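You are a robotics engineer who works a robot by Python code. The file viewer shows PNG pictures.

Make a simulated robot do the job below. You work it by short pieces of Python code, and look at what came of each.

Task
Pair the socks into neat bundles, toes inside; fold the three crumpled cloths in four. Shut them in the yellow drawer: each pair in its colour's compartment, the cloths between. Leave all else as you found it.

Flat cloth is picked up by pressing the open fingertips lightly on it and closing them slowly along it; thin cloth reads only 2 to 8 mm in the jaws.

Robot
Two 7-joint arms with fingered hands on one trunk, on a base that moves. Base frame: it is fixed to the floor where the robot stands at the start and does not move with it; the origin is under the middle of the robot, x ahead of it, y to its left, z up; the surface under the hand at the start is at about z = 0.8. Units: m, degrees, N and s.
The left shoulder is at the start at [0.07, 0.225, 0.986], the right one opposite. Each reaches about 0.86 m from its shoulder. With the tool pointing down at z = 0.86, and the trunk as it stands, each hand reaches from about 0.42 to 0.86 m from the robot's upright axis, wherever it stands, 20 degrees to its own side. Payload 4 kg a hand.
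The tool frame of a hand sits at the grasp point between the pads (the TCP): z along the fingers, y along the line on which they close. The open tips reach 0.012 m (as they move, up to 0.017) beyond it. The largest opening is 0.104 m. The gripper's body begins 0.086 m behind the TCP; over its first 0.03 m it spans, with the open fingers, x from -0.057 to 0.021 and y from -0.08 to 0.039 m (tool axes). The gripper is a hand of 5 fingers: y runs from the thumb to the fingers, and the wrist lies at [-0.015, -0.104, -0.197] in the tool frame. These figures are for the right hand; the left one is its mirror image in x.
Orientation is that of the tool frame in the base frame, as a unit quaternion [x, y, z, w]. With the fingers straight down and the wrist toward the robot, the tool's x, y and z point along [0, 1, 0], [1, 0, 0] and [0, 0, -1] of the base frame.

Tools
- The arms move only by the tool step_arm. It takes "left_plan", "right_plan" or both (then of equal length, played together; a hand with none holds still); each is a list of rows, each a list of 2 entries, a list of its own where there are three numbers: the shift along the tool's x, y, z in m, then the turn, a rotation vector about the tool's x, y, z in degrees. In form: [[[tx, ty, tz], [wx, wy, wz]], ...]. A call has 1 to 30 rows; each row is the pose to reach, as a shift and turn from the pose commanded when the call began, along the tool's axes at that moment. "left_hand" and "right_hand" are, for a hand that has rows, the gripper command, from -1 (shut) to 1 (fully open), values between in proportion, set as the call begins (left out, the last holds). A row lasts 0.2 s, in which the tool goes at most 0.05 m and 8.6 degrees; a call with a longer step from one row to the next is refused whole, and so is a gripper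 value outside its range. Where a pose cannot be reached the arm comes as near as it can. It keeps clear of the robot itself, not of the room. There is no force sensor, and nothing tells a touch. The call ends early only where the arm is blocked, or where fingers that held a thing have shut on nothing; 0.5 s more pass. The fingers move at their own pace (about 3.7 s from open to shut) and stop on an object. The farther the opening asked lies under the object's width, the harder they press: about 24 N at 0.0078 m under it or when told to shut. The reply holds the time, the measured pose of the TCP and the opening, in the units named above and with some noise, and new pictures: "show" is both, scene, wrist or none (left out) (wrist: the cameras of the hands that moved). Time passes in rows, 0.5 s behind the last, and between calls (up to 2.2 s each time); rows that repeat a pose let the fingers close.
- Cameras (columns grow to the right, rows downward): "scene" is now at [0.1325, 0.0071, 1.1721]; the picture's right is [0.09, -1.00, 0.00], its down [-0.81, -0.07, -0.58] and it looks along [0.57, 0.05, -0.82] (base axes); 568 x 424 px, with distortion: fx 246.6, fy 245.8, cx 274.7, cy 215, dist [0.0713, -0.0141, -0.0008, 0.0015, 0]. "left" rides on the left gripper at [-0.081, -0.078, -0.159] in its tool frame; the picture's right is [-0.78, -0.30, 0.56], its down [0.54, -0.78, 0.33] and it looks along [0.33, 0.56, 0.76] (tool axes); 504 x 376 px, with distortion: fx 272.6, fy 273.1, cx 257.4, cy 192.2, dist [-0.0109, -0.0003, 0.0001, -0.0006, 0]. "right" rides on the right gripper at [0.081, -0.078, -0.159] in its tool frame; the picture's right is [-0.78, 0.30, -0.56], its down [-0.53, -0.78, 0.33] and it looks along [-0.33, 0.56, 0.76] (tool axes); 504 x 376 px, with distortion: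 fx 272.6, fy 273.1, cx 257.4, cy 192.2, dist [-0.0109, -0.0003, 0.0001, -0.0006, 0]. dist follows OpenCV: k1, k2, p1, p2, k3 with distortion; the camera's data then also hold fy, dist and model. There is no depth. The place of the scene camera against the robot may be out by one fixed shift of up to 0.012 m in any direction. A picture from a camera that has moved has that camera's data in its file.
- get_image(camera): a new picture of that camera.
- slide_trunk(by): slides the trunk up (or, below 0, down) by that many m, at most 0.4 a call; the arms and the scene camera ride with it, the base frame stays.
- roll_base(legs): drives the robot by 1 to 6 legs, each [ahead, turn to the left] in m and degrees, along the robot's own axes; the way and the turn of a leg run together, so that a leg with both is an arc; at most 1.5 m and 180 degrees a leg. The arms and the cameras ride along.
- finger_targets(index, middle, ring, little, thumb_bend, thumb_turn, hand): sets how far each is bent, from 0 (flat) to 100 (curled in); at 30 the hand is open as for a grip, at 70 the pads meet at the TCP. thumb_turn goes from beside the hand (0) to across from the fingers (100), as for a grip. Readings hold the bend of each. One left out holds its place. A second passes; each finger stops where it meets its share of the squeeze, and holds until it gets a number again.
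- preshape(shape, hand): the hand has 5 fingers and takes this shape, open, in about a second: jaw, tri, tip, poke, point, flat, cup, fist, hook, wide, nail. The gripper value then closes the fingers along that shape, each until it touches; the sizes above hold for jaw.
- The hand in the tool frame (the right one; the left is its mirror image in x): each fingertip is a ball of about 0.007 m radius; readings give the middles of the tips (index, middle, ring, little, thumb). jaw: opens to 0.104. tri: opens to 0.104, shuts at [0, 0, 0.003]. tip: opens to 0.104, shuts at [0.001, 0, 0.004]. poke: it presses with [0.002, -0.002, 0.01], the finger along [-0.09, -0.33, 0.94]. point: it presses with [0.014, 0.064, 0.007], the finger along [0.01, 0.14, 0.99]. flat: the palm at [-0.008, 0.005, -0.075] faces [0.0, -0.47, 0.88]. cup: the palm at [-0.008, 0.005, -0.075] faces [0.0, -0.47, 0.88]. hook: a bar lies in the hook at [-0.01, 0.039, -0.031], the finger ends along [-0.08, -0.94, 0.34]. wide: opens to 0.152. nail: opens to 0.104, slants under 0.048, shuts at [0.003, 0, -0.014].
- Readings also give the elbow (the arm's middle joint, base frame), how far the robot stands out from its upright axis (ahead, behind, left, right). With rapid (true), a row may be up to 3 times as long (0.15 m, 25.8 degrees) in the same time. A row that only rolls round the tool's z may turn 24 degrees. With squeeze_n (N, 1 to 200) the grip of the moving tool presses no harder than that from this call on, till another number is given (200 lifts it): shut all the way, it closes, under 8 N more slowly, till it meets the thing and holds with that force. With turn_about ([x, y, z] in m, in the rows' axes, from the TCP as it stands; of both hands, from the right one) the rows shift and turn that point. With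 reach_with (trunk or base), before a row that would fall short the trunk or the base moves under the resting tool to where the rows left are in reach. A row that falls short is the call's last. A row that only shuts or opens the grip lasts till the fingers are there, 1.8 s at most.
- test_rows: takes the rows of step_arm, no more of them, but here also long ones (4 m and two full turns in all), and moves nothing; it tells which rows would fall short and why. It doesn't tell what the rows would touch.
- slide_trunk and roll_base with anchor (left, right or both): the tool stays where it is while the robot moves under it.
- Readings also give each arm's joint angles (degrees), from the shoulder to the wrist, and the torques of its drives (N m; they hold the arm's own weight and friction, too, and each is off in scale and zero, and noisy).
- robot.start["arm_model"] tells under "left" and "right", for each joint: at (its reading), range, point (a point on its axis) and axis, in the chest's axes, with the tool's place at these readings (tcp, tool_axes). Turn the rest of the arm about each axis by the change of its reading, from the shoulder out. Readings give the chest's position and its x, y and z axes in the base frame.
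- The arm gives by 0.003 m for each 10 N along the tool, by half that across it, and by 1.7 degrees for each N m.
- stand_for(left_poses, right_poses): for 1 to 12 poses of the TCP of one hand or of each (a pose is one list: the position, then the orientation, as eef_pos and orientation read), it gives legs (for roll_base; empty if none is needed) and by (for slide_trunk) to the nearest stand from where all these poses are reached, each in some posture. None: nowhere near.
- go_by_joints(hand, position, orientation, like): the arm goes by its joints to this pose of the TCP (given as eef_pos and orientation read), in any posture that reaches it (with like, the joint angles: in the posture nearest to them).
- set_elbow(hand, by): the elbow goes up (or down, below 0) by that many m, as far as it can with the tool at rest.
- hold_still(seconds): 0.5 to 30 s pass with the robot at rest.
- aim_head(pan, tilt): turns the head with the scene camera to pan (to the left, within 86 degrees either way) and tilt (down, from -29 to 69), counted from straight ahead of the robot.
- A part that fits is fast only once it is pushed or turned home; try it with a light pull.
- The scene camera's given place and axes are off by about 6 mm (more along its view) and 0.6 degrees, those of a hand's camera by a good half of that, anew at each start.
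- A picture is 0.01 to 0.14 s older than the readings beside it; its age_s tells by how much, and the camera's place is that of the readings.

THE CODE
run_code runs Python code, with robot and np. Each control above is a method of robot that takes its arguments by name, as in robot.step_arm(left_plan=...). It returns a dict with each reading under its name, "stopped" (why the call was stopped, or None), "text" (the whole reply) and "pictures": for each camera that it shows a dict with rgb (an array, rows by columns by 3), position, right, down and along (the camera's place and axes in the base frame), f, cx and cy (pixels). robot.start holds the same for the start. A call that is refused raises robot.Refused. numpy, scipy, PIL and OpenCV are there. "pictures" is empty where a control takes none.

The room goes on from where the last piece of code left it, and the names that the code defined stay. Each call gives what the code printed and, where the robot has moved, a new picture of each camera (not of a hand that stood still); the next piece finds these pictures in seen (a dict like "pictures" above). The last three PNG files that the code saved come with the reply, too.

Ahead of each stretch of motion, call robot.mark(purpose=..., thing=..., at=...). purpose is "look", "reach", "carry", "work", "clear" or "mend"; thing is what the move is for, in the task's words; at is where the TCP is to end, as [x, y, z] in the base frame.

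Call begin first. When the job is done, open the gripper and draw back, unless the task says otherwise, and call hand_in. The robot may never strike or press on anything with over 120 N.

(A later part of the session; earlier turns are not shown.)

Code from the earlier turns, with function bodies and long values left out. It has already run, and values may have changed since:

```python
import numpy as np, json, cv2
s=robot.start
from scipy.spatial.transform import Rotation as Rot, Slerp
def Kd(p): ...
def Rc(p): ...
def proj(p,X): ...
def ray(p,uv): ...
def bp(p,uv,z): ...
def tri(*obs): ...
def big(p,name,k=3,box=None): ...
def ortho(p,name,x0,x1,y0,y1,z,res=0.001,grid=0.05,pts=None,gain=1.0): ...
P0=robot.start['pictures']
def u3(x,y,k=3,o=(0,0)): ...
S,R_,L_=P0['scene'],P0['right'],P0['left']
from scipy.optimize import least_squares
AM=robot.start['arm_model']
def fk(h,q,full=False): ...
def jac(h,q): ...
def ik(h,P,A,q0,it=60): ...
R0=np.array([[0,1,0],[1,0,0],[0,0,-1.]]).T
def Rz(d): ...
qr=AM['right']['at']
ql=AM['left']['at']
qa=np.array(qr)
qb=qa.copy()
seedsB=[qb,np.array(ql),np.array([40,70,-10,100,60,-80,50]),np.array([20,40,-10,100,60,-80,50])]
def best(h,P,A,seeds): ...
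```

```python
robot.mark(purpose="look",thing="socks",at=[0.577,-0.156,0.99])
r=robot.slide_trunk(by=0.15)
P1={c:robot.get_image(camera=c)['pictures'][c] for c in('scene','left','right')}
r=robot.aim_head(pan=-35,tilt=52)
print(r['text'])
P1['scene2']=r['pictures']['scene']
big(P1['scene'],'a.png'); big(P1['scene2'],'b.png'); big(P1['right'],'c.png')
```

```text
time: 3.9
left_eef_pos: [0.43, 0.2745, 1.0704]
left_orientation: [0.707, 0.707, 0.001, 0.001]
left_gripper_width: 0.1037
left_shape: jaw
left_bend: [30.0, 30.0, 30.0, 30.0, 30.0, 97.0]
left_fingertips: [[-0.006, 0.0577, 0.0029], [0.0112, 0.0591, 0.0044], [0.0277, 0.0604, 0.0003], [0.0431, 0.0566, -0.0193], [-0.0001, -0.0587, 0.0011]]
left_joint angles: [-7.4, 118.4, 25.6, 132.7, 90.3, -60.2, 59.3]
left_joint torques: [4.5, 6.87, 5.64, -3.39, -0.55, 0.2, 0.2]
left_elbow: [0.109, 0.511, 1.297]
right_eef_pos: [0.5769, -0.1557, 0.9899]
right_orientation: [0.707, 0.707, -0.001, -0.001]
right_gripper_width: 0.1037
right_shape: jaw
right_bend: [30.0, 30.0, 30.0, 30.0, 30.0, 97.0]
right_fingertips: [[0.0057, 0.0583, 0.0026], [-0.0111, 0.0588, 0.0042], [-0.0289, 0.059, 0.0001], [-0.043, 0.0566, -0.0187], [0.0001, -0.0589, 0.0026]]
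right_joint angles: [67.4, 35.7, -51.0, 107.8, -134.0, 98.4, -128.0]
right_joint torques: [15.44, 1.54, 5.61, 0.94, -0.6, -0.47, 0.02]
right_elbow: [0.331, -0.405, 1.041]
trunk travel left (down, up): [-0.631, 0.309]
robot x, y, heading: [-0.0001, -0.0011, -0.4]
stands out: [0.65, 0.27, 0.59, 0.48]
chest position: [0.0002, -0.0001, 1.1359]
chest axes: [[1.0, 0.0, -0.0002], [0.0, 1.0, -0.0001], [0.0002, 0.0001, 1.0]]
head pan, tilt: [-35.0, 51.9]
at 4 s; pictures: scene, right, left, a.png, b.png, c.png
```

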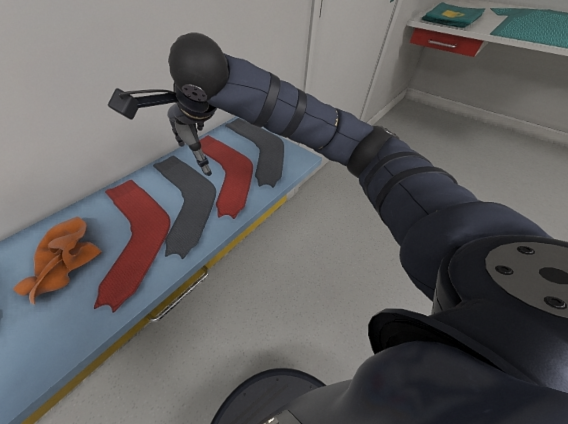

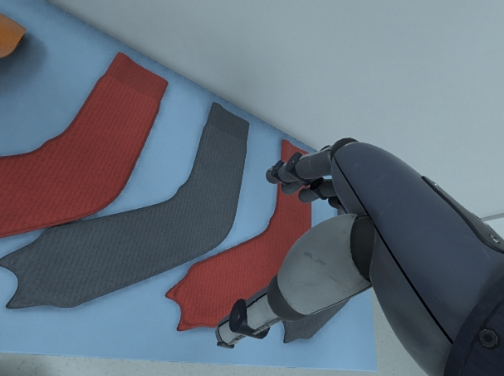

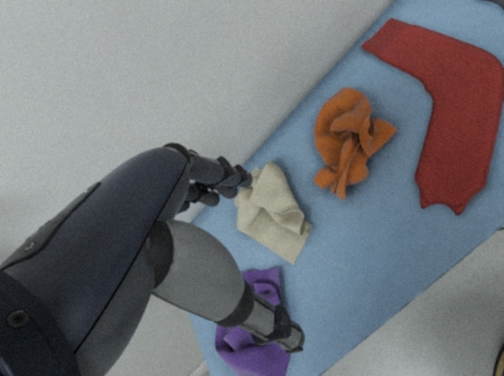

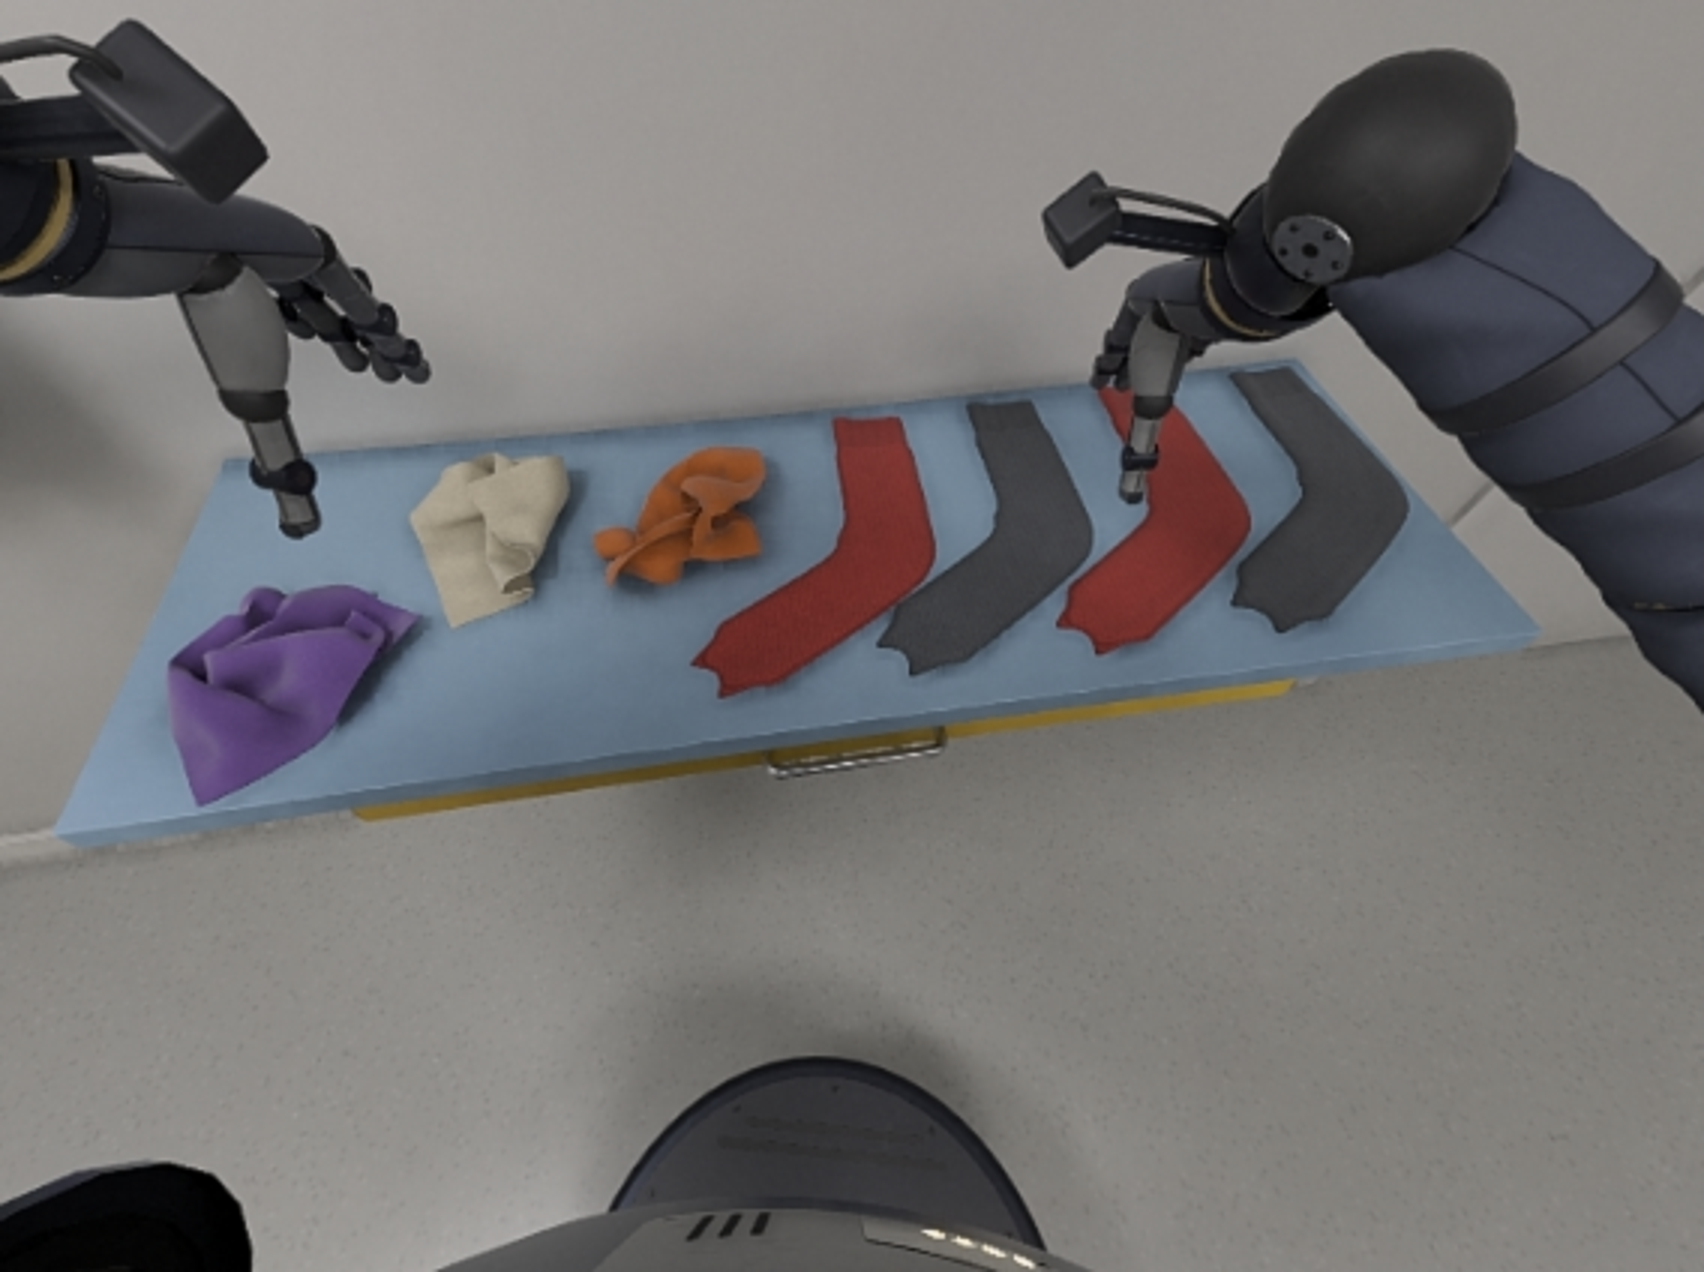

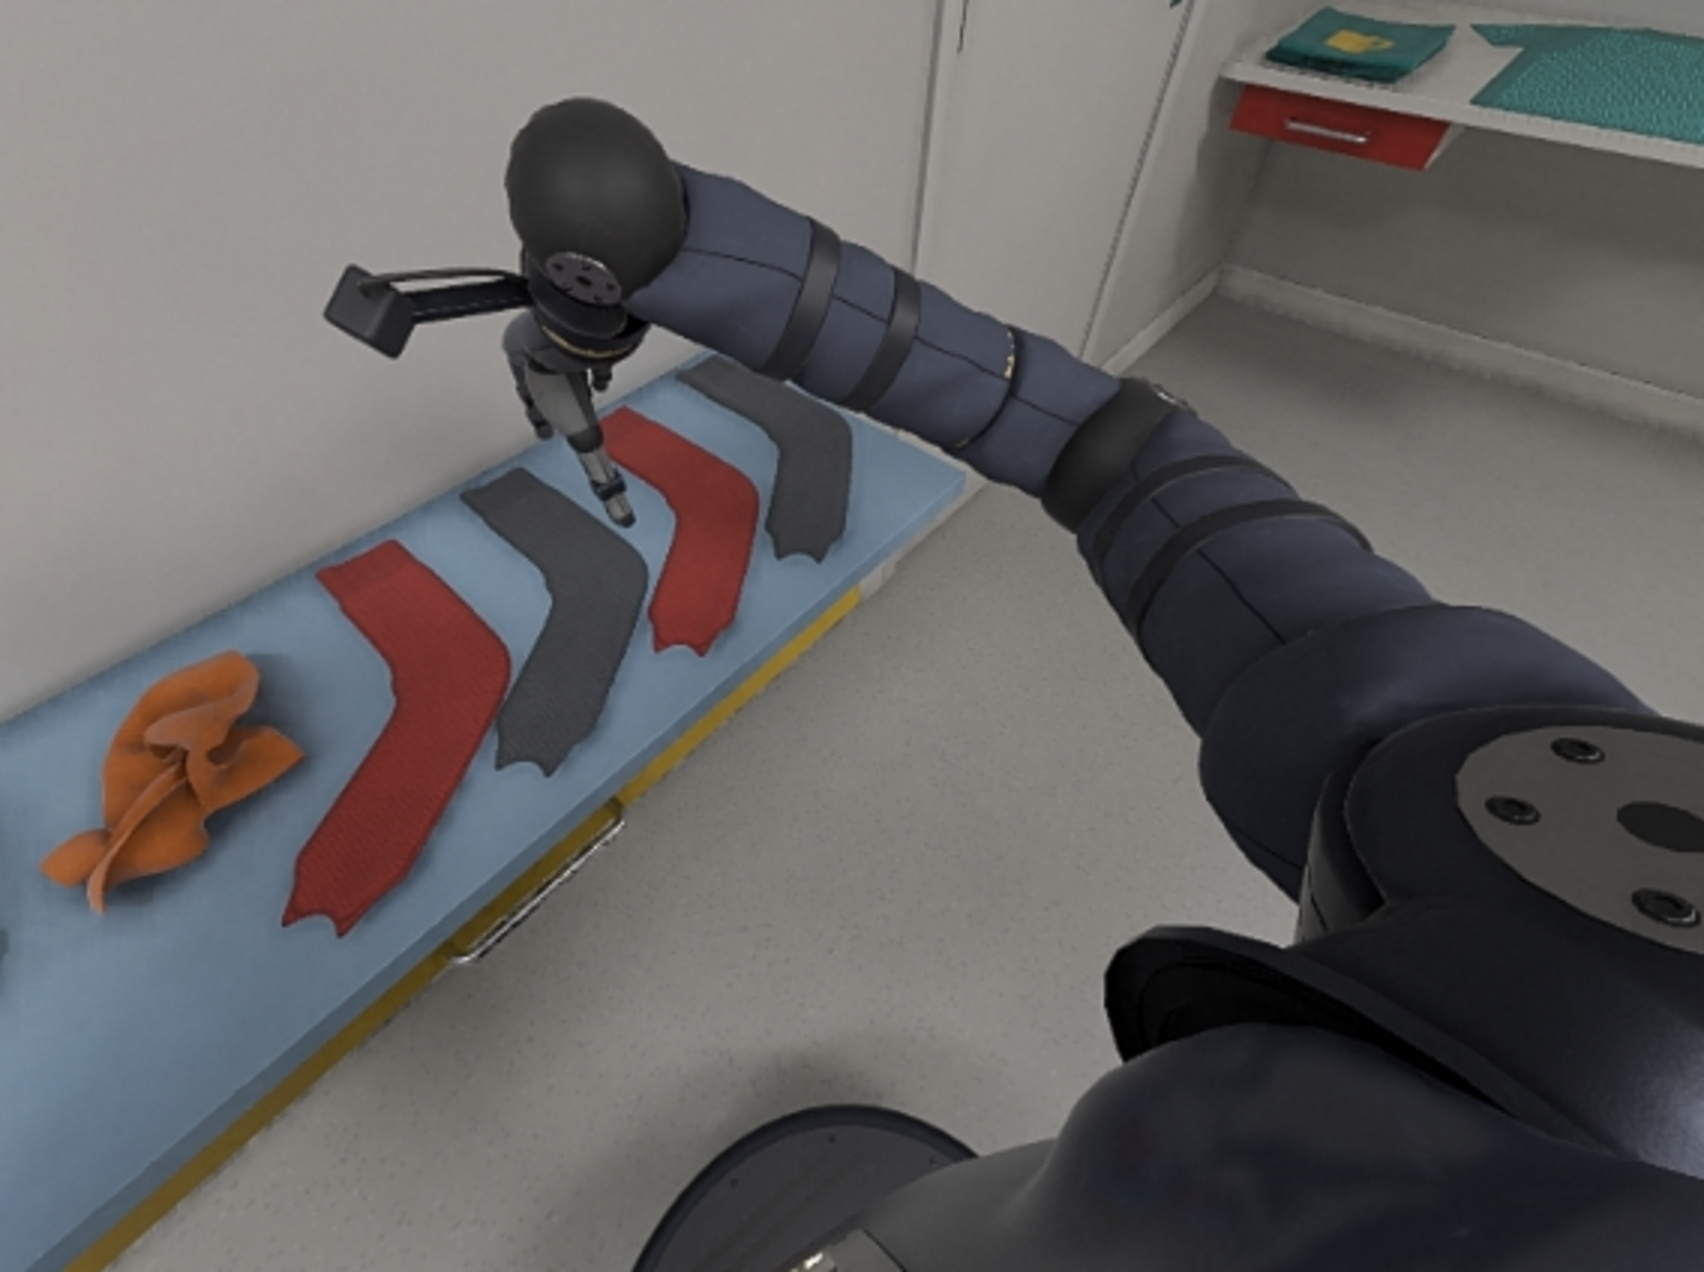

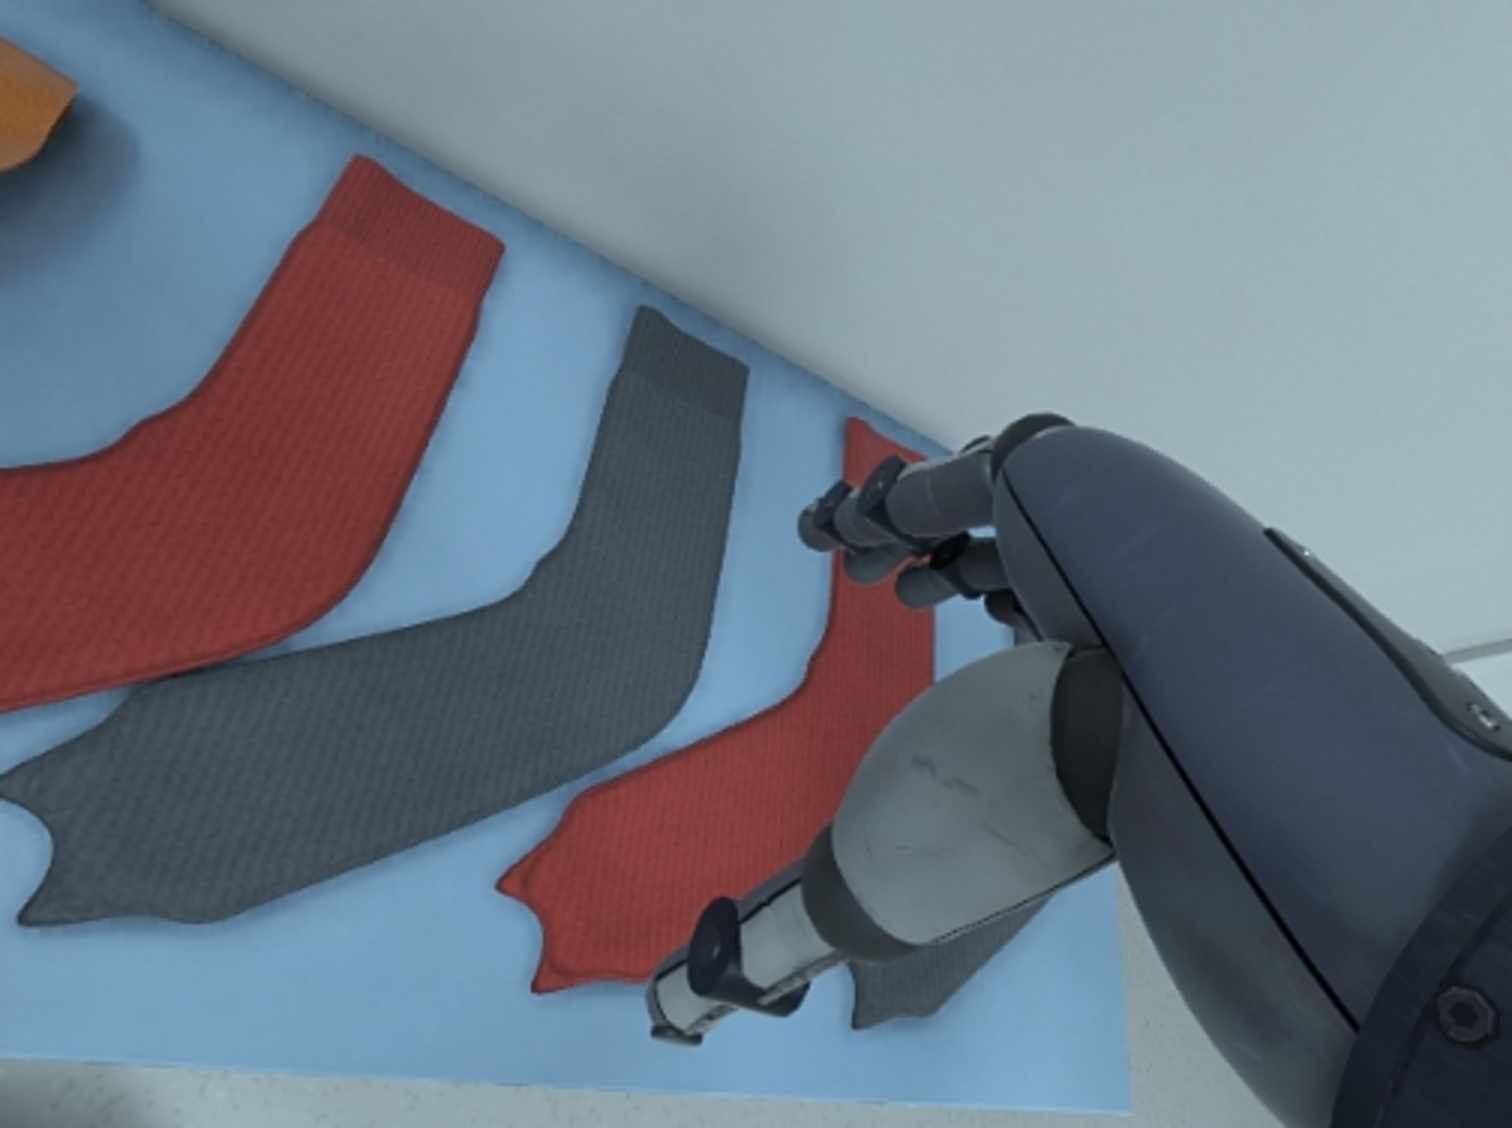

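```python
big(P1['left'],'l.png')
OBS=[]
def ob(cam,p,**k):
    for n,(x,y) in k.items(): OBS.append((cam,p,n,u3(x,y)))
ob('scene',P0['scene'],A=(661,542),B=(696,577),C=(363,498),D=(748,422),E=(997,264),H=(1168,529),I=(1331,474),J=(1394,502),K=(837,281),L=(915,280),M=(892,519),N=(935,554),Q=(1150,252),PU=(10,697),TBL=(98,316))
ob('scene',P1['scene'],A=(691,663),B=(722,697),C=(452,627),D=(760,554),E=(967,405),F=(1030,402),G=(1057,623),H=(1099,655),I=(1232,604),J=(1282,632),K=(834,419),L=(901,418),M=(877,646),N=(912,675),PU=(199,805),TBL=(224,459),TFL=(54,833),TFR=(1542,633),TBR=(1298,359))
ob('scene',P1['scene2'],A=(282,925),B=(341,938),D=(304,757),E=(461,496),F=(523,467),G=(656,651),H=(703,656),I=(777,558),J=(821,561),K=(316,573),L=(394,540),M=(497,769),N=(548,777),TFR=(966,478))
ob('right',P0['right'],E=(797,97),F=(920,196),G=(673,864),H=(735,1027),I=(1084,950),J=(1138,1070),Q=(1036,277))
ob('right',P1['right'],E=(642,306),F=(749,371),G=(497,886),H=(534,992),J=(855,1028),K=(357,154),L=(505,246),N=(20,923),Q=(849,417),TFR=(1131,1112))
ob('left',P0['left'],A=(1226,490),B=(1380,505),C=(722,744),D=(1127,190))
```

```text
at 4 s; pictures: l.png
```

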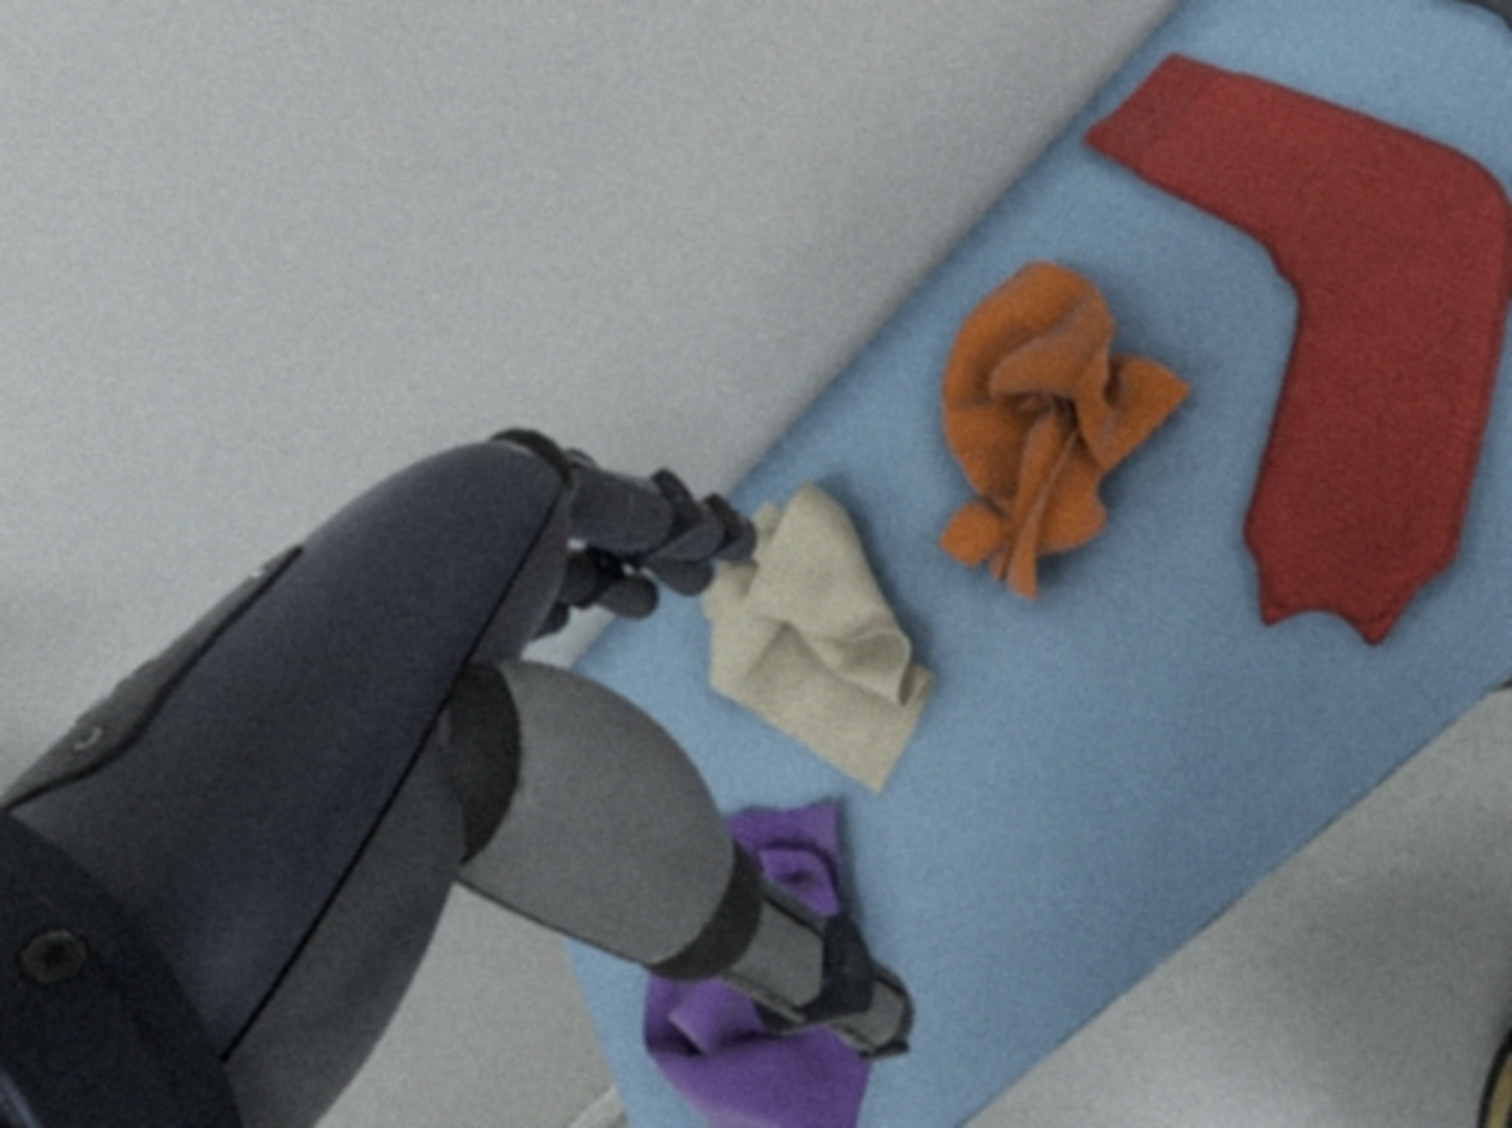

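```python
ob('left',P1['left'],A=(1267,624),B=(1376,644),C=(879,792),D=(1191,388),K=(1085,140),L=(1175,54))
CAL={c:np.zeros(9) for c in('scene','left','right')}
HEAD=[0.0]
def corr(cam,p,c=None,head=None):
    c=CAL[cam] if c is None else c
    M=Rc(p); q=dict(p)
    M2=Rot.from_rotvec(c[3:6]).as_matrix()@M
    q['position']=np.array(p['position'])+c[:3]@M
    if cam=='scene': q['position']=q['position']+Rz(p.get('heading',0.0))@c[6:9]
    q['right'],q['down'],q['along']=M2; q['cam']=cam; q['raw']=p
    return q
def bundle(OBS,flat=(),verbose=True):
    names=sorted({o[2] for o in OBS}); names=[n for n in names if sum(o[2]==n for o in OBS)>1]
    X0=np.array([tri(*[(o[1],o[3]) for o in OBS if o[2]==n])[0] for n in names])
    cams=['scene','left','right']
    sig={'scene':np.r_[[.004,.004,.007],[.008]*3,[.006]*3],'left':np.r_[[.002,.002,.004],[.005]*3,[1e-4]*3]}; sig['right']=sig['left']
    pics={}
    for o in OBS:
        if o[2] in names: pics.setdefault(id(o[1]),(o[0],o[1],[],[])); pics[id(o[1])][2].append(names.index(o[2])); pics[id(o[1])][3].append(o[3])
    def res(x):
        C={c:x[9*i:9*i+9] for i,c in enumerate(cams)}; X=x[27:].reshape(-1,3); r=[]
        for cam,p,idx,uv in pics.values(): r+=list(((proj(corr(cam,p,C[cam]),X[idx])-np.array(uv))/0.6).ravel())
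        for c in cams: r+=list(C[c]/sig[c])
        for grp,sg in flat:
            z=np.array([X[names.index(n),2] for n in grp if n in names]); r+=list((z-z.mean())/sg)
        return np.array(r)
    sol=least_squares(res,np.r_[np.zeros(27),X0.ravel()],loss='soft_l1',x_scale=0.003)
    for i,c in enumerate(cams): CAL[c]=sol.x[9*i:9*i+9]
    X=dict(zip(names,sol.x[27:].reshape(-1,3)))
    if verbose:
        print('rms',np.sqrt(np.mean(sol.fun**2)))
        for c in cams: print(c,(CAL[c][:3]*1000).round(1),np.degrees(CAL[c][3:6]).round(2),(CAL[c][6:]*1000).round(1))
        for n in names: print(n,X[n].round(4))
    return X
XP=bundle(OBS,flat=[(list('ABEFGHIJKLMNQ'),0.003),(['TBL','TFR'],0.001)])
```

```text
rms 0.4648300396404871
scene [-4.5 -2.8  1.2] [-0.18 -0.17  0.27] [ 3.7 -1.8  3.4]
left [ 0.2 -0.2 -1. ] [-0.18 -0.18 -0.03] [-0.  0.  0.]
right [-0.8  0.1  0.1] [0.24 0.19 0.15] [ 0. -0. -0.]
A [0.4771 0.1503 0.8064]
B [0.4476 0.121  0.8061]
C [0.4971 0.3627 0.8042]
D [0.6034 0.1093 0.812 ]
E [ 0.8436 -0.0878  0.8098]
F [ 0.8576 -0.1575  0.8079]
G [ 0.5472 -0.16    0.8078]
H [ 0.5198 -0.1919  0.8057]
I [ 0.5828 -0.3116  0.8075]
J [ 0.5566 -0.3452  0.8063]
K [0.8064 0.0576 0.8099]
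L [ 0.8211 -0.0146  0.8055]
M [ 0.511  -0.005   0.8075]
N [ 0.4837 -0.035   0.8056]
PU [0.3249 0.4773 0.8048]
Q [ 0.8809 -0.2316  0.8075]
TBL [0.6839 0.6649 0.8009]
TFR [ 0.5793 -0.5577  0.8008]
at 4 s; pictures: none, as the robot has not moved
```

```python
ZT=0.801
Sc=corr('scene',P1['scene'])
cs={n:bp(Sc,u3(*uv),ZT)[0] for n,uv in dict(TBL=(224,459),TFL=(54,833),TFR=(1542,633),TBR=(1298,359)).items()}
print(cs)
d=cs['TFL']-cs['TFR']; d2=cs['TBL']-cs['TBR']
print(np.degrees(np.arctan2(-d[0],d[1])),np.degrees(np.arctan2(-d2[0],d2[1])),np.linalg.norm(d),np.linalg.norm(d2))
TH=np.degrees(np.arctan2(-d[0],d[1])); RT=Rz(TH)
for n,c in cs.items(): print(n,(RT.T@c).round(3))
for n,c in XP.items(): print(n,(RT.T@c).round(3))
def toT(p):
    q=dict(p)
    for k in('position','right','down','along'): q[k]=RT.T@np.array(p[k])
    return q
ortho(toT(Sc),'o.png',0.35,0.87,-0.74,0.54,0.805,res=0.0008)
ortho(toT(corr('right',P1['right'])),'o2.png',0.35,0.87,-0.74,0.1,0.806,res=0.0006)
```

```text
{'TBL': array([0.68403081, 0.66357036, 0.801     ]), 'TFL': array([0.29922892, 0.56457924, 0.801     ]), 'TFR': array([ 0.57900802, -0.55779464,  0.801     ]), 'TBR': array([ 0.96484702, -0.46461131,  0.801     ])}
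13.997109599307588 13.977474217676885 1.1567192701739393 1.1626055341482096
TBL [0.824 0.478 0.801]
TFL [0.427 0.475 0.801]
TFR [ 0.427 -0.681  0.801]
TBR [ 0.824 -0.684  0.801]
A [0.499 0.03  0.806]
B [0.464 0.009 0.806]
C [0.57  0.232 0.804]
D [ 0.612 -0.04   0.812]
E [ 0.797 -0.289  0.81 ]
F [ 0.794 -0.36   0.808]
G [ 0.492 -0.288  0.808]
H [ 0.458 -0.312  0.806]
I [ 0.49  -0.443  0.808]
J [ 0.457 -0.47   0.806]
K [ 0.796 -0.139  0.81 ]
L [ 0.793 -0.213  0.805]
M [ 0.495 -0.128  0.808]
N [ 0.461 -0.151  0.806]
PU [0.431 0.385 0.805]
Q [ 0.799 -0.438  0.808]
TBL [0.824 0.48  0.801]
TFR [ 0.427 -0.681  0.801]
at 4 s; pictures: o.png, o2.png
```

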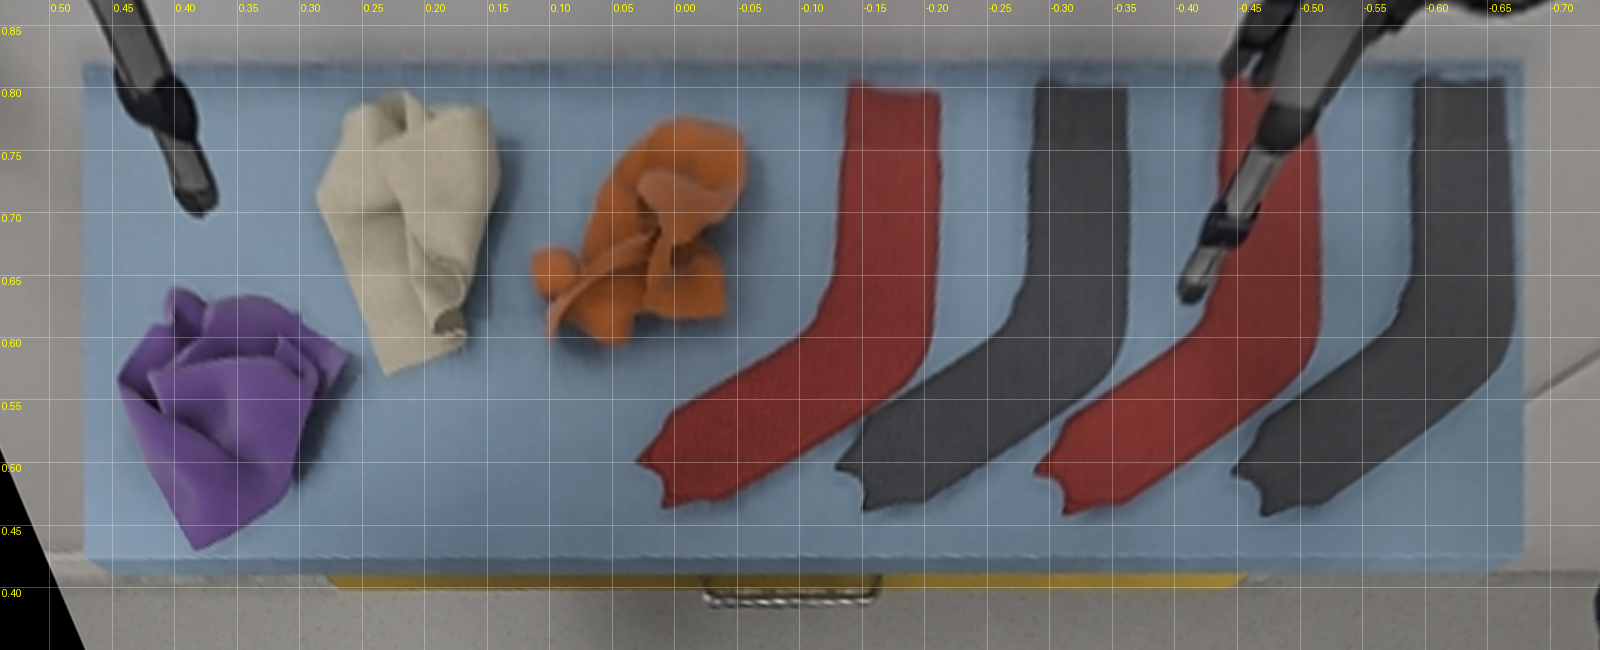

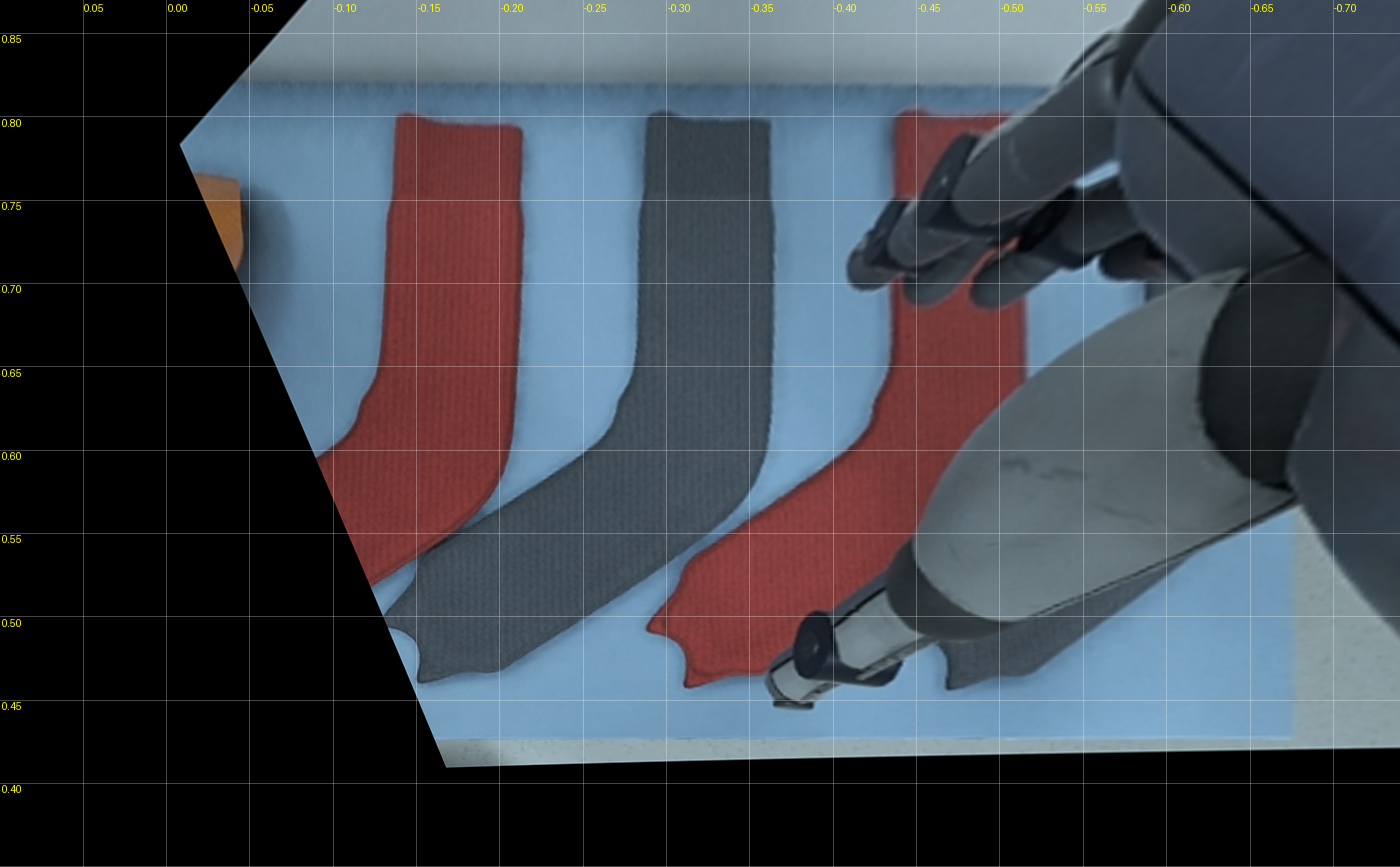

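```python
ST={}   # last readings
CMD={}  # commanded pose (base frame) for each hand
LOG=[]
def upd(r):
    ST.update({k:v for k,v in r.items() if k not in('pictures','text')}); LOG.append({k:v for k,v in r.items() if k not in('pictures','text')}); return r
upd(r)
def meas(h):
    return np.array(ST[h+'_eef_pos']),Rot.from_quat(ST[h+'_orientation']).as_matrix()
def poseT(h):
    p,A=meas(h); return RT.T@p,RT.T@A
def OR(yaw,pitch=0,roll=0):
    # T-frame orientation: yaw of tool y from +u; pitch>0 tips the fingers forward (along tool y)
    return Rz(yaw)@Rot.from_euler('y',-pitch,degrees=True).as_matrix()@Rot.from_euler('x',roll,degrees=True).as_matrix()@R0
def reachmap(base,h,poses,dz=0.15):
    out=[]
    for (u,v,z,yaw) in poses:
        P=Rz(-base[2])@np.array([u-base[0],v-base[1],0])+[0,0,z-0.986-dz]
        q,e=best(h,P,OR(yaw-base[2]),seedsB); out.append((round(e*1000),q.round(0).astype(int).tolist()))
    return out
for base in ((0.13,-0.32,0),):
    for x in reachmap(base,'right',[(0.75,-0.172,0.81,0),(0.75,-0.172,0.96,0),(0.75,-0.63,0.81,0),(0.70,-0.72,0.93,0),(0.76,-0.63,0.81,90),(0.76,-0.475,0.81,90),(0.76,-0.475,0.81,-90),(0.76,-0.63,0.81,-90),(0.57,-0.4,0.86,125),(0.51,-0.33,0.81,32),(0.51,-0.48,0.81,32),(0.65,-0.47,0.83,55)]): print('R',x)
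    for x in reachmap(base,'left',[(0.51,-0.03,0.81,-58),(0.51,-0.49,0.81,-58),(0.46,-0.58,0.93,-58),(0.76,-0.475,0.81,-90),(0.76,-0.63,0.81,-90)]): print('L',x)
```

```text
R (0, [61, -14, -67, 55, 17, -78, 63])
R (0, [73, -15, -57, 61, 22, -93, 57])
R (0, [39, 45, -36, 92, 39, -68, 28])
R (0, [40, 61, -25, 101, 57, -77, 22])
R (0, [61, 28, -32, 37, 78, -95, -93])
R (0, [59, 22, -44, 53, 83, -85, -73])
R (0, [71, 9, -79, 55, 43, -112, 131])
R (0, [58, 24, -53, 65, 20, -113, 111])
R (0, [46, 24, -40, 97, 87, -105, -66])
R (0, [33, 27, -63, 131, 20, -89, 44])
R (0, [14, 54, -37, 139, 35, -72, 29])
R (0, [39, 42, -41, 106, 65, -70, -12])
L (0, [-10, 78, -9, 124, 88, -48, -31])
L (0, [53, 4, -80, 105, 34, -74, 35])
L (0, [65, -16, -76, 99, 41, -88, 44])
L (6, [76, -21, -78, 9, 107, -63, -72])
L (76, [76, -21, -94, 27, 110, -39, -51])
at 4 s; pictures: none, as the robot has not moved
```

```python
def mark(p,t,atT): robot.mark(purpose=p,thing=t,at=[round(float(x),3) for x in RT@np.array(atT,float)])
def brief(r=None):
    for h in('left','right'):
        p,A=poseT(h); e=Rot.from_matrix(A@R0.T).as_euler('ZYX',degrees=True)
        print(h,p.round(4),'ypr',(e*[1,-1,1]).round(1),'w',ST[h+'_gripper_width'],'q',np.round(ST[h+'_joint angles']).astype(int).tolist())
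    print('t',ST['time'],'stopped',ST.get('stopped'))
def sync(*hs):
    for h in hs or('left','right'): CMD[h]=poseT(h)
Pt=np.array([0.50,-0.14,0.99]); q,e=best('right',Pt-[0,0,1.136],R0,[qb]); print(q,e)
robot.mark(purpose="reach",thing="red sock",at=Pt.tolist())
try:
    r=upd(robot.go_by_joints(hand='right',position=Pt.tolist(),orientation=[0.7071,0.7071,0,0],like=q.round(1).tolist())); print(r['text'])
except robot.Refused as ex: print('refused',ex)
```

```text
[  64.9452089    37.58031776  -50.30860083  123.82323675   47.47898465
 -107.10774663   62.24374947] 0.00023201401354542415
time: 9.4
left_eef_pos: [0.4301, 0.2745, 1.0704]
left_orientation: [0.707, 0.707, 0.001, 0.001]
left_gripper_width: 0.1037
left_shape: jaw
left_bend: [30.0, 30.0, 30.0, 30.0, 30.0, 97.0]
left_fingertips: [[-0.006, 0.0577, 0.0029], [0.0112, 0.0591, 0.0044], [0.0277, 0.0604, 0.0003], [0.0431, 0.0566, -0.0193], [-0.0001, -0.0587, 0.0011]]
left_joint angles: [-7.4, 118.4, 25.6, 132.6, 90.4, -60.3, 59.3]
left_joint torques: [4.51, 6.78, 5.56, -3.36, -0.56, 0.19, 0.22]
left_elbow: [0.109, 0.511, 1.297]
right_eef_pos: [0.5003, -0.1398, 0.9899]
right_orientation: [0.707, 0.707, 0.001, -0.001]
right_gripper_width: 0.1037
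right_shape: jaw
right_bend: [30.0, 30.0, 30.0, 30.0, 30.0, 97.0]
right_fingertips: [[0.0057, 0.0583, 0.0026], [-0.0111, 0.0588, 0.0042], [-0.0289, 0.059, 0.0001], [-0.043, 0.0566, -0.0187], [0.0001, -0.0589, 0.0026]]
right_joint angles: [63.6, 36.7, -48.5, 123.8, 46.6, -108.1, 61.3]
right_joint torques: [13.82, 1.89, 5.18, 0.57, -0.56, 0.32, 0.06]
right_elbow: [0.321, -0.41, 1.026]
trunk travel left (down, up): [-0.631, 0.309]
robot x, y, heading: [-0.0001, -0.0011, -0.4]
stands out: [0.58, 0.27, 0.59, 0.49]
chest position: [0.0002, -0.0001, 1.1356]
chest axes: [[1.0, 0.0, -0.0002], [0.0, 1.0, -0.0001], [0.0002, 0.0001, 1.0]]
head pan, tilt: [-35.0, 51.9]
at 9 s; pictures: scene, right
```

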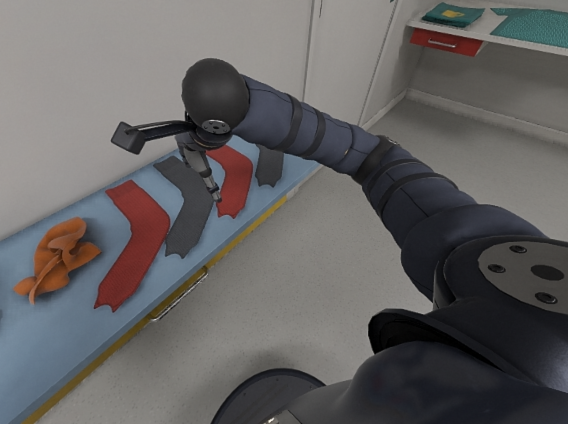

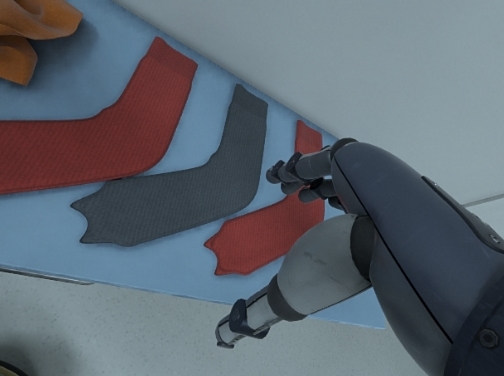

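```python
P2={'right':seen['right'],'scene':seen['scene']}
mark("reach","red sock",(0.63,-0.46,0.99))
r=upd(robot.roll_base(legs=[[0,-54],[0.345,0],[0,68]])); print(r['stopped'],ST['robot x, y, heading'],ST['chest position'],ST['chest axes'])
r=upd(robot.aim_head(pan=0,tilt=55))
def heading(): a=ST['chest axes'][0]; return np.degrees(np.arctan2(a[1],a[0]))
def pic(cam,p=None):
    if p is None: p=robot.get_image(camera=cam)['pictures'][cam]
    p=dict(p); p['heading']=heading(); return toT(corr(cam,p))
brief(); print(RT.T@np.array(ST['chest position']),heading()-TH)
S=pic('scene',r['pictures']['scene'])
ortho(S,'o.png',0.35,0.87,-0.74,0.54,0.805,res=0.0008)
```

```text
None [0.205, -0.2835, 15.1] [0.2064, -0.2844, 1.1356] [[0.9663, 0.2576, -0.0002], [-0.2576, 0.9663, 0.0004], [0.0003, -0.0003, 1.0]]
left [ 0.557  -0.0444  1.0711] ypr [ 1.   0.2 -0. ] w 0.1037 q [-7, 118, 26, 133, 90, -60, 59]
right [ 0.6333 -0.4574  0.9897] ypr [1.  0.  0.2] w 0.1037 q [64, 37, -48, 124, 47, -108, 61]
t 18.6 stopped None
[ 0.13138558 -0.32544165  1.1356    ] 0.8896479127920269
at 19 s; pictures: scene, right, left, o.png
```

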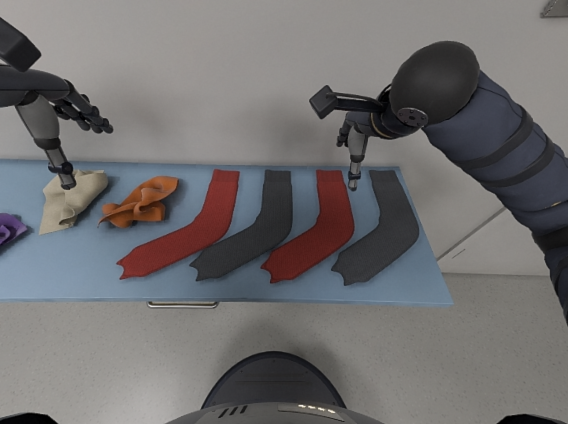

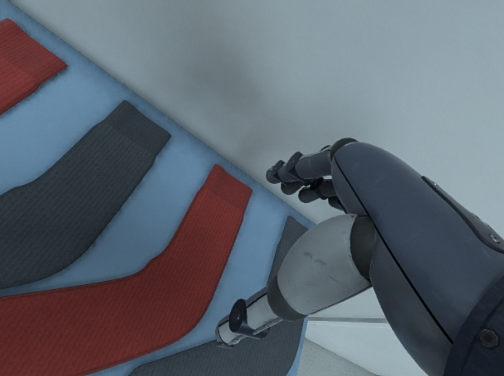

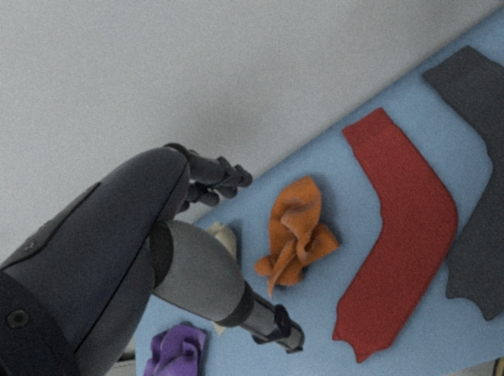

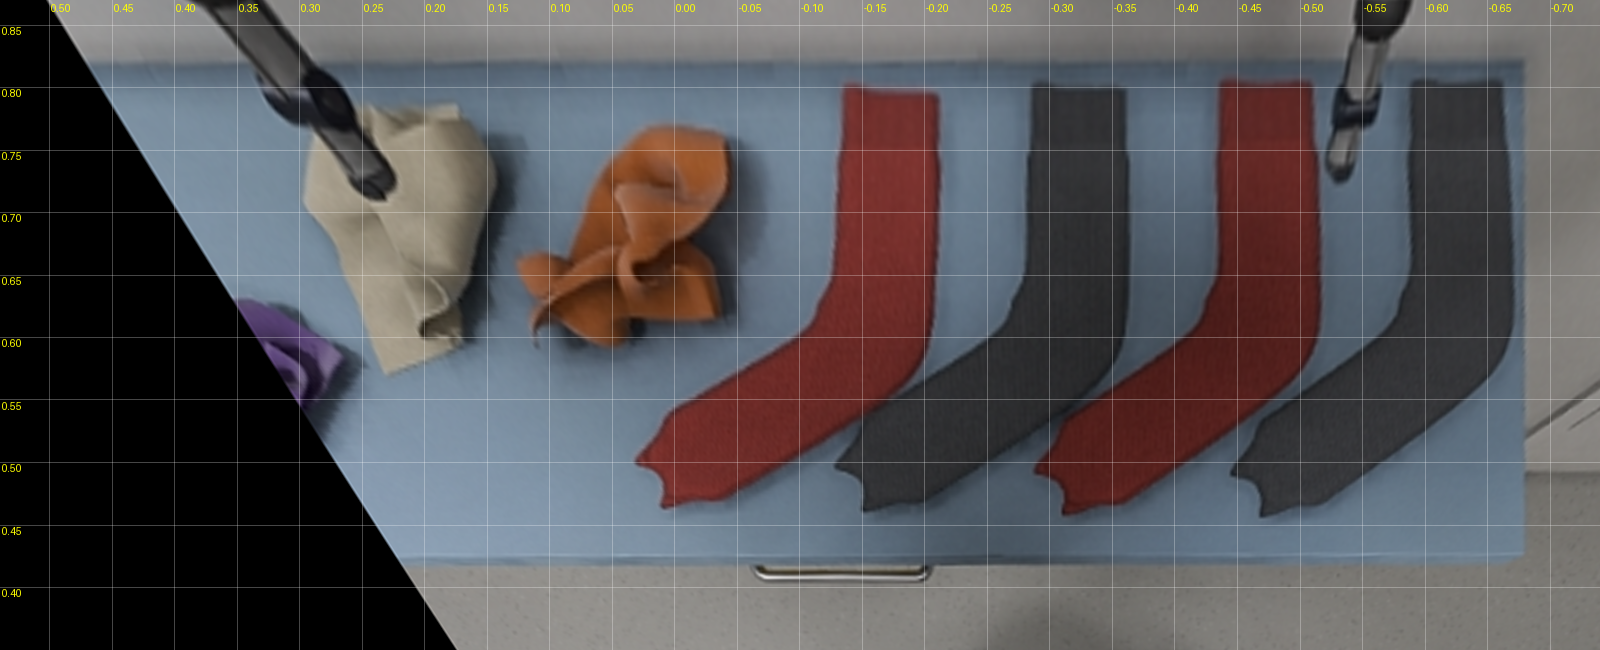

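```python
from scipy.interpolate import PchipInterpolator
def G(w): return float(np.clip(2*w/0.104-1,-1,1))
def make(paths,v=0.2,w=36,ease=True,n=None):
    # paths: {hand:[(pos,A),...]} same count; returns {hand:[(pos,A)...]} sampled rows
    hs=list(paths); W={h:[CMD[h]]+[(np.array(p,float),A) for p,A in paths[h]] for h in hs}
    m=len(W[hs[0]]); dt=[]
    for i in range(m-1):
        dt.append(max(1e-3,max(max(np.linalg.norm(W[h][i+1][0]-W[h][i][0])/v,np.degrees(Rot.from_matrix(W[h][i][1].T@W[h][i+1][1]).magnitude())/w) for h in hs)))
    t=np.r_[0,np.cumsum(dt)]; T=t[-1]
    N=n or max(1,int(np.ceil(T/0.2))+(1 if ease and T>0.3 else 0))
    while True:
        vel=np.ones(N)
        if ease and N>=3: vel[0]=0.55; vel[-1]=0.45
        ts=np.cumsum(vel)/vel.sum()*T; out={}; ok=True
        for h in hs:
            Pp=PchipInterpolator(t,np.array([x[0] for x in W[h]]))(ts)
            Rr=Slerp(t,Rot.from_matrix([x[1] for x in W[h]]))(np.clip(ts,0,T)).as_matrix()
            out[h]=list(zip(Pp,Rr)); pr=CMD[h]
            for x in out[h]:
                if np.linalg.norm(x[0]-pr[0])>0.049 or np.degrees(Rot.from_matrix(pr[1].T@x[1]).magnitude())>8.4: ok=False
                pr=x
        if ok: return out
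        N+=1
def rel(h,rows):
    p0,A0=CMD[h]
    return [[(A0.T@(p-p0)).round(5).tolist(),np.degrees(Rot.from_matrix(A0.T@A).as_rotvec()).round(3).tolist()] for p,A in rows]
def play(rows,grip=None,**kw):
    N=len(next(iter(rows.values()))); i=0
    while i<N:
        k=N-i if N-i<=30 else min(30,(N-i+1)//2)
        a={h+'_plan':rel(h,rows[h][i:i+k]) for h in rows}
        if grip and i==0:
            for h,wd in grip.items(): a[h+'_hand']=G(wd)
        r=upd(robot.step_arm(**a,**kw))
        for h in rows: CMD[h]=rows[h][i+k-1]
        i+=k
        if r['stopped'] or 'short' in r['text']:
            print('!!',r['stopped'],[l for l in r['text'].split('\n') if not l.startswith(('left_','right_','chest','head','trunk t','stands','robot x','time'))]); sync(*rows); return r
    return r
def go(left=None,right=None,grip=None,v=0.2,w=36,n=None,hold=0,ease=True,**kw):
    paths={h:x for h,x in(('left',left),('right',right)) if x is not None}
    rows=make(paths,v,w,ease,n)
    for h in rows: rows[h]+= [rows[h][-1]]*hold
    return play(rows,grip,**kw)
def test(left=None,right=None):
    a={h+'_plan':rel(h,[(np.array(p,float),A) for p,A in x]) for h,x in(('left',left),('right',right)) if x is not None}
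    print(robot.test_rows(**a)['text'])
def tips(h):
    p,A=poseT(h); return p+np.array(ST[h+'_fingertips'])@A.T
sync()
dF=np.array([0.53,-0.848,0]); 
def off(p,A,h,x=0.005):  # shift TCP so that the finger row is centred
    return np.array(p,float)+A[:,0]*(x if h=='right' else -x)
AL,AR=OR(-58),OR(0)
gL=off((0.509,-0.030,0.85),AL,'left'); gR=off((0.752,-0.173,0.85),AR,'right')
test(left=[(gL,AL)],right=[(gR,AR)])
mark("reach","red sock",gR)
go(left=[((0.53,-0.03,0.95),OR(-35)),(gL,AL)],right=[((0.71,-0.27,0.92),AR),(gR,AR)],grip={'left':0.05,'right':0.05})
brief(); print(ST['left_fingertips'],ST['right_fingertips'],ST['right_bend'])
```

```text
every row is in reach
left fingertips at the last pose, as now bent (base frame): [[0.535, 0.046, 0.847], [0.547, 0.057, 0.846], [0.56, 0.069, 0.85], [0.568, 0.082, 0.869], [0.455, 0.131, 0.848]]
right fingertips at the last pose, as now bent (base frame): [[0.825, 0.039, 0.847], [0.83, 0.023, 0.846], [0.834, 0.006, 0.85], [0.836, -0.009, 0.869], [0.713, 0.005, 0.848]]
left [ 0.5044 -0.0326  0.8501] ypr [-57.8   0.2  -0.2] w 0.0496 q [-13, 74, 4, 127, 89, -58, -29]
right [ 0.7521 -0.1681  0.8504] ypr [-0.1  0.1 -0.1] w 0.0499 q [76, -11, -85, 57, 39, -76, 73]
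t 21.1 stopped None
[[-0.0069, 0.0328, 0.004], [0.0109, 0.0324, 0.0043], [0.0275, 0.0333, 0.0], [0.0416, 0.0342, -0.0118], [0.001, -0.0323, 0.0032]] [[0.0056, 0.0319, 0.0043], [-0.0103, 0.0322, 0.0038], [-0.0276, 0.0332, -0.0002], [-0.043, 0.0352, -0.0112], [0.0005, -0.0318, 0.0031]] [51.0, 51.0, 51.0, 51.0, 51.0, 100.0]
at 21 s; pictures: scene, right, left
```

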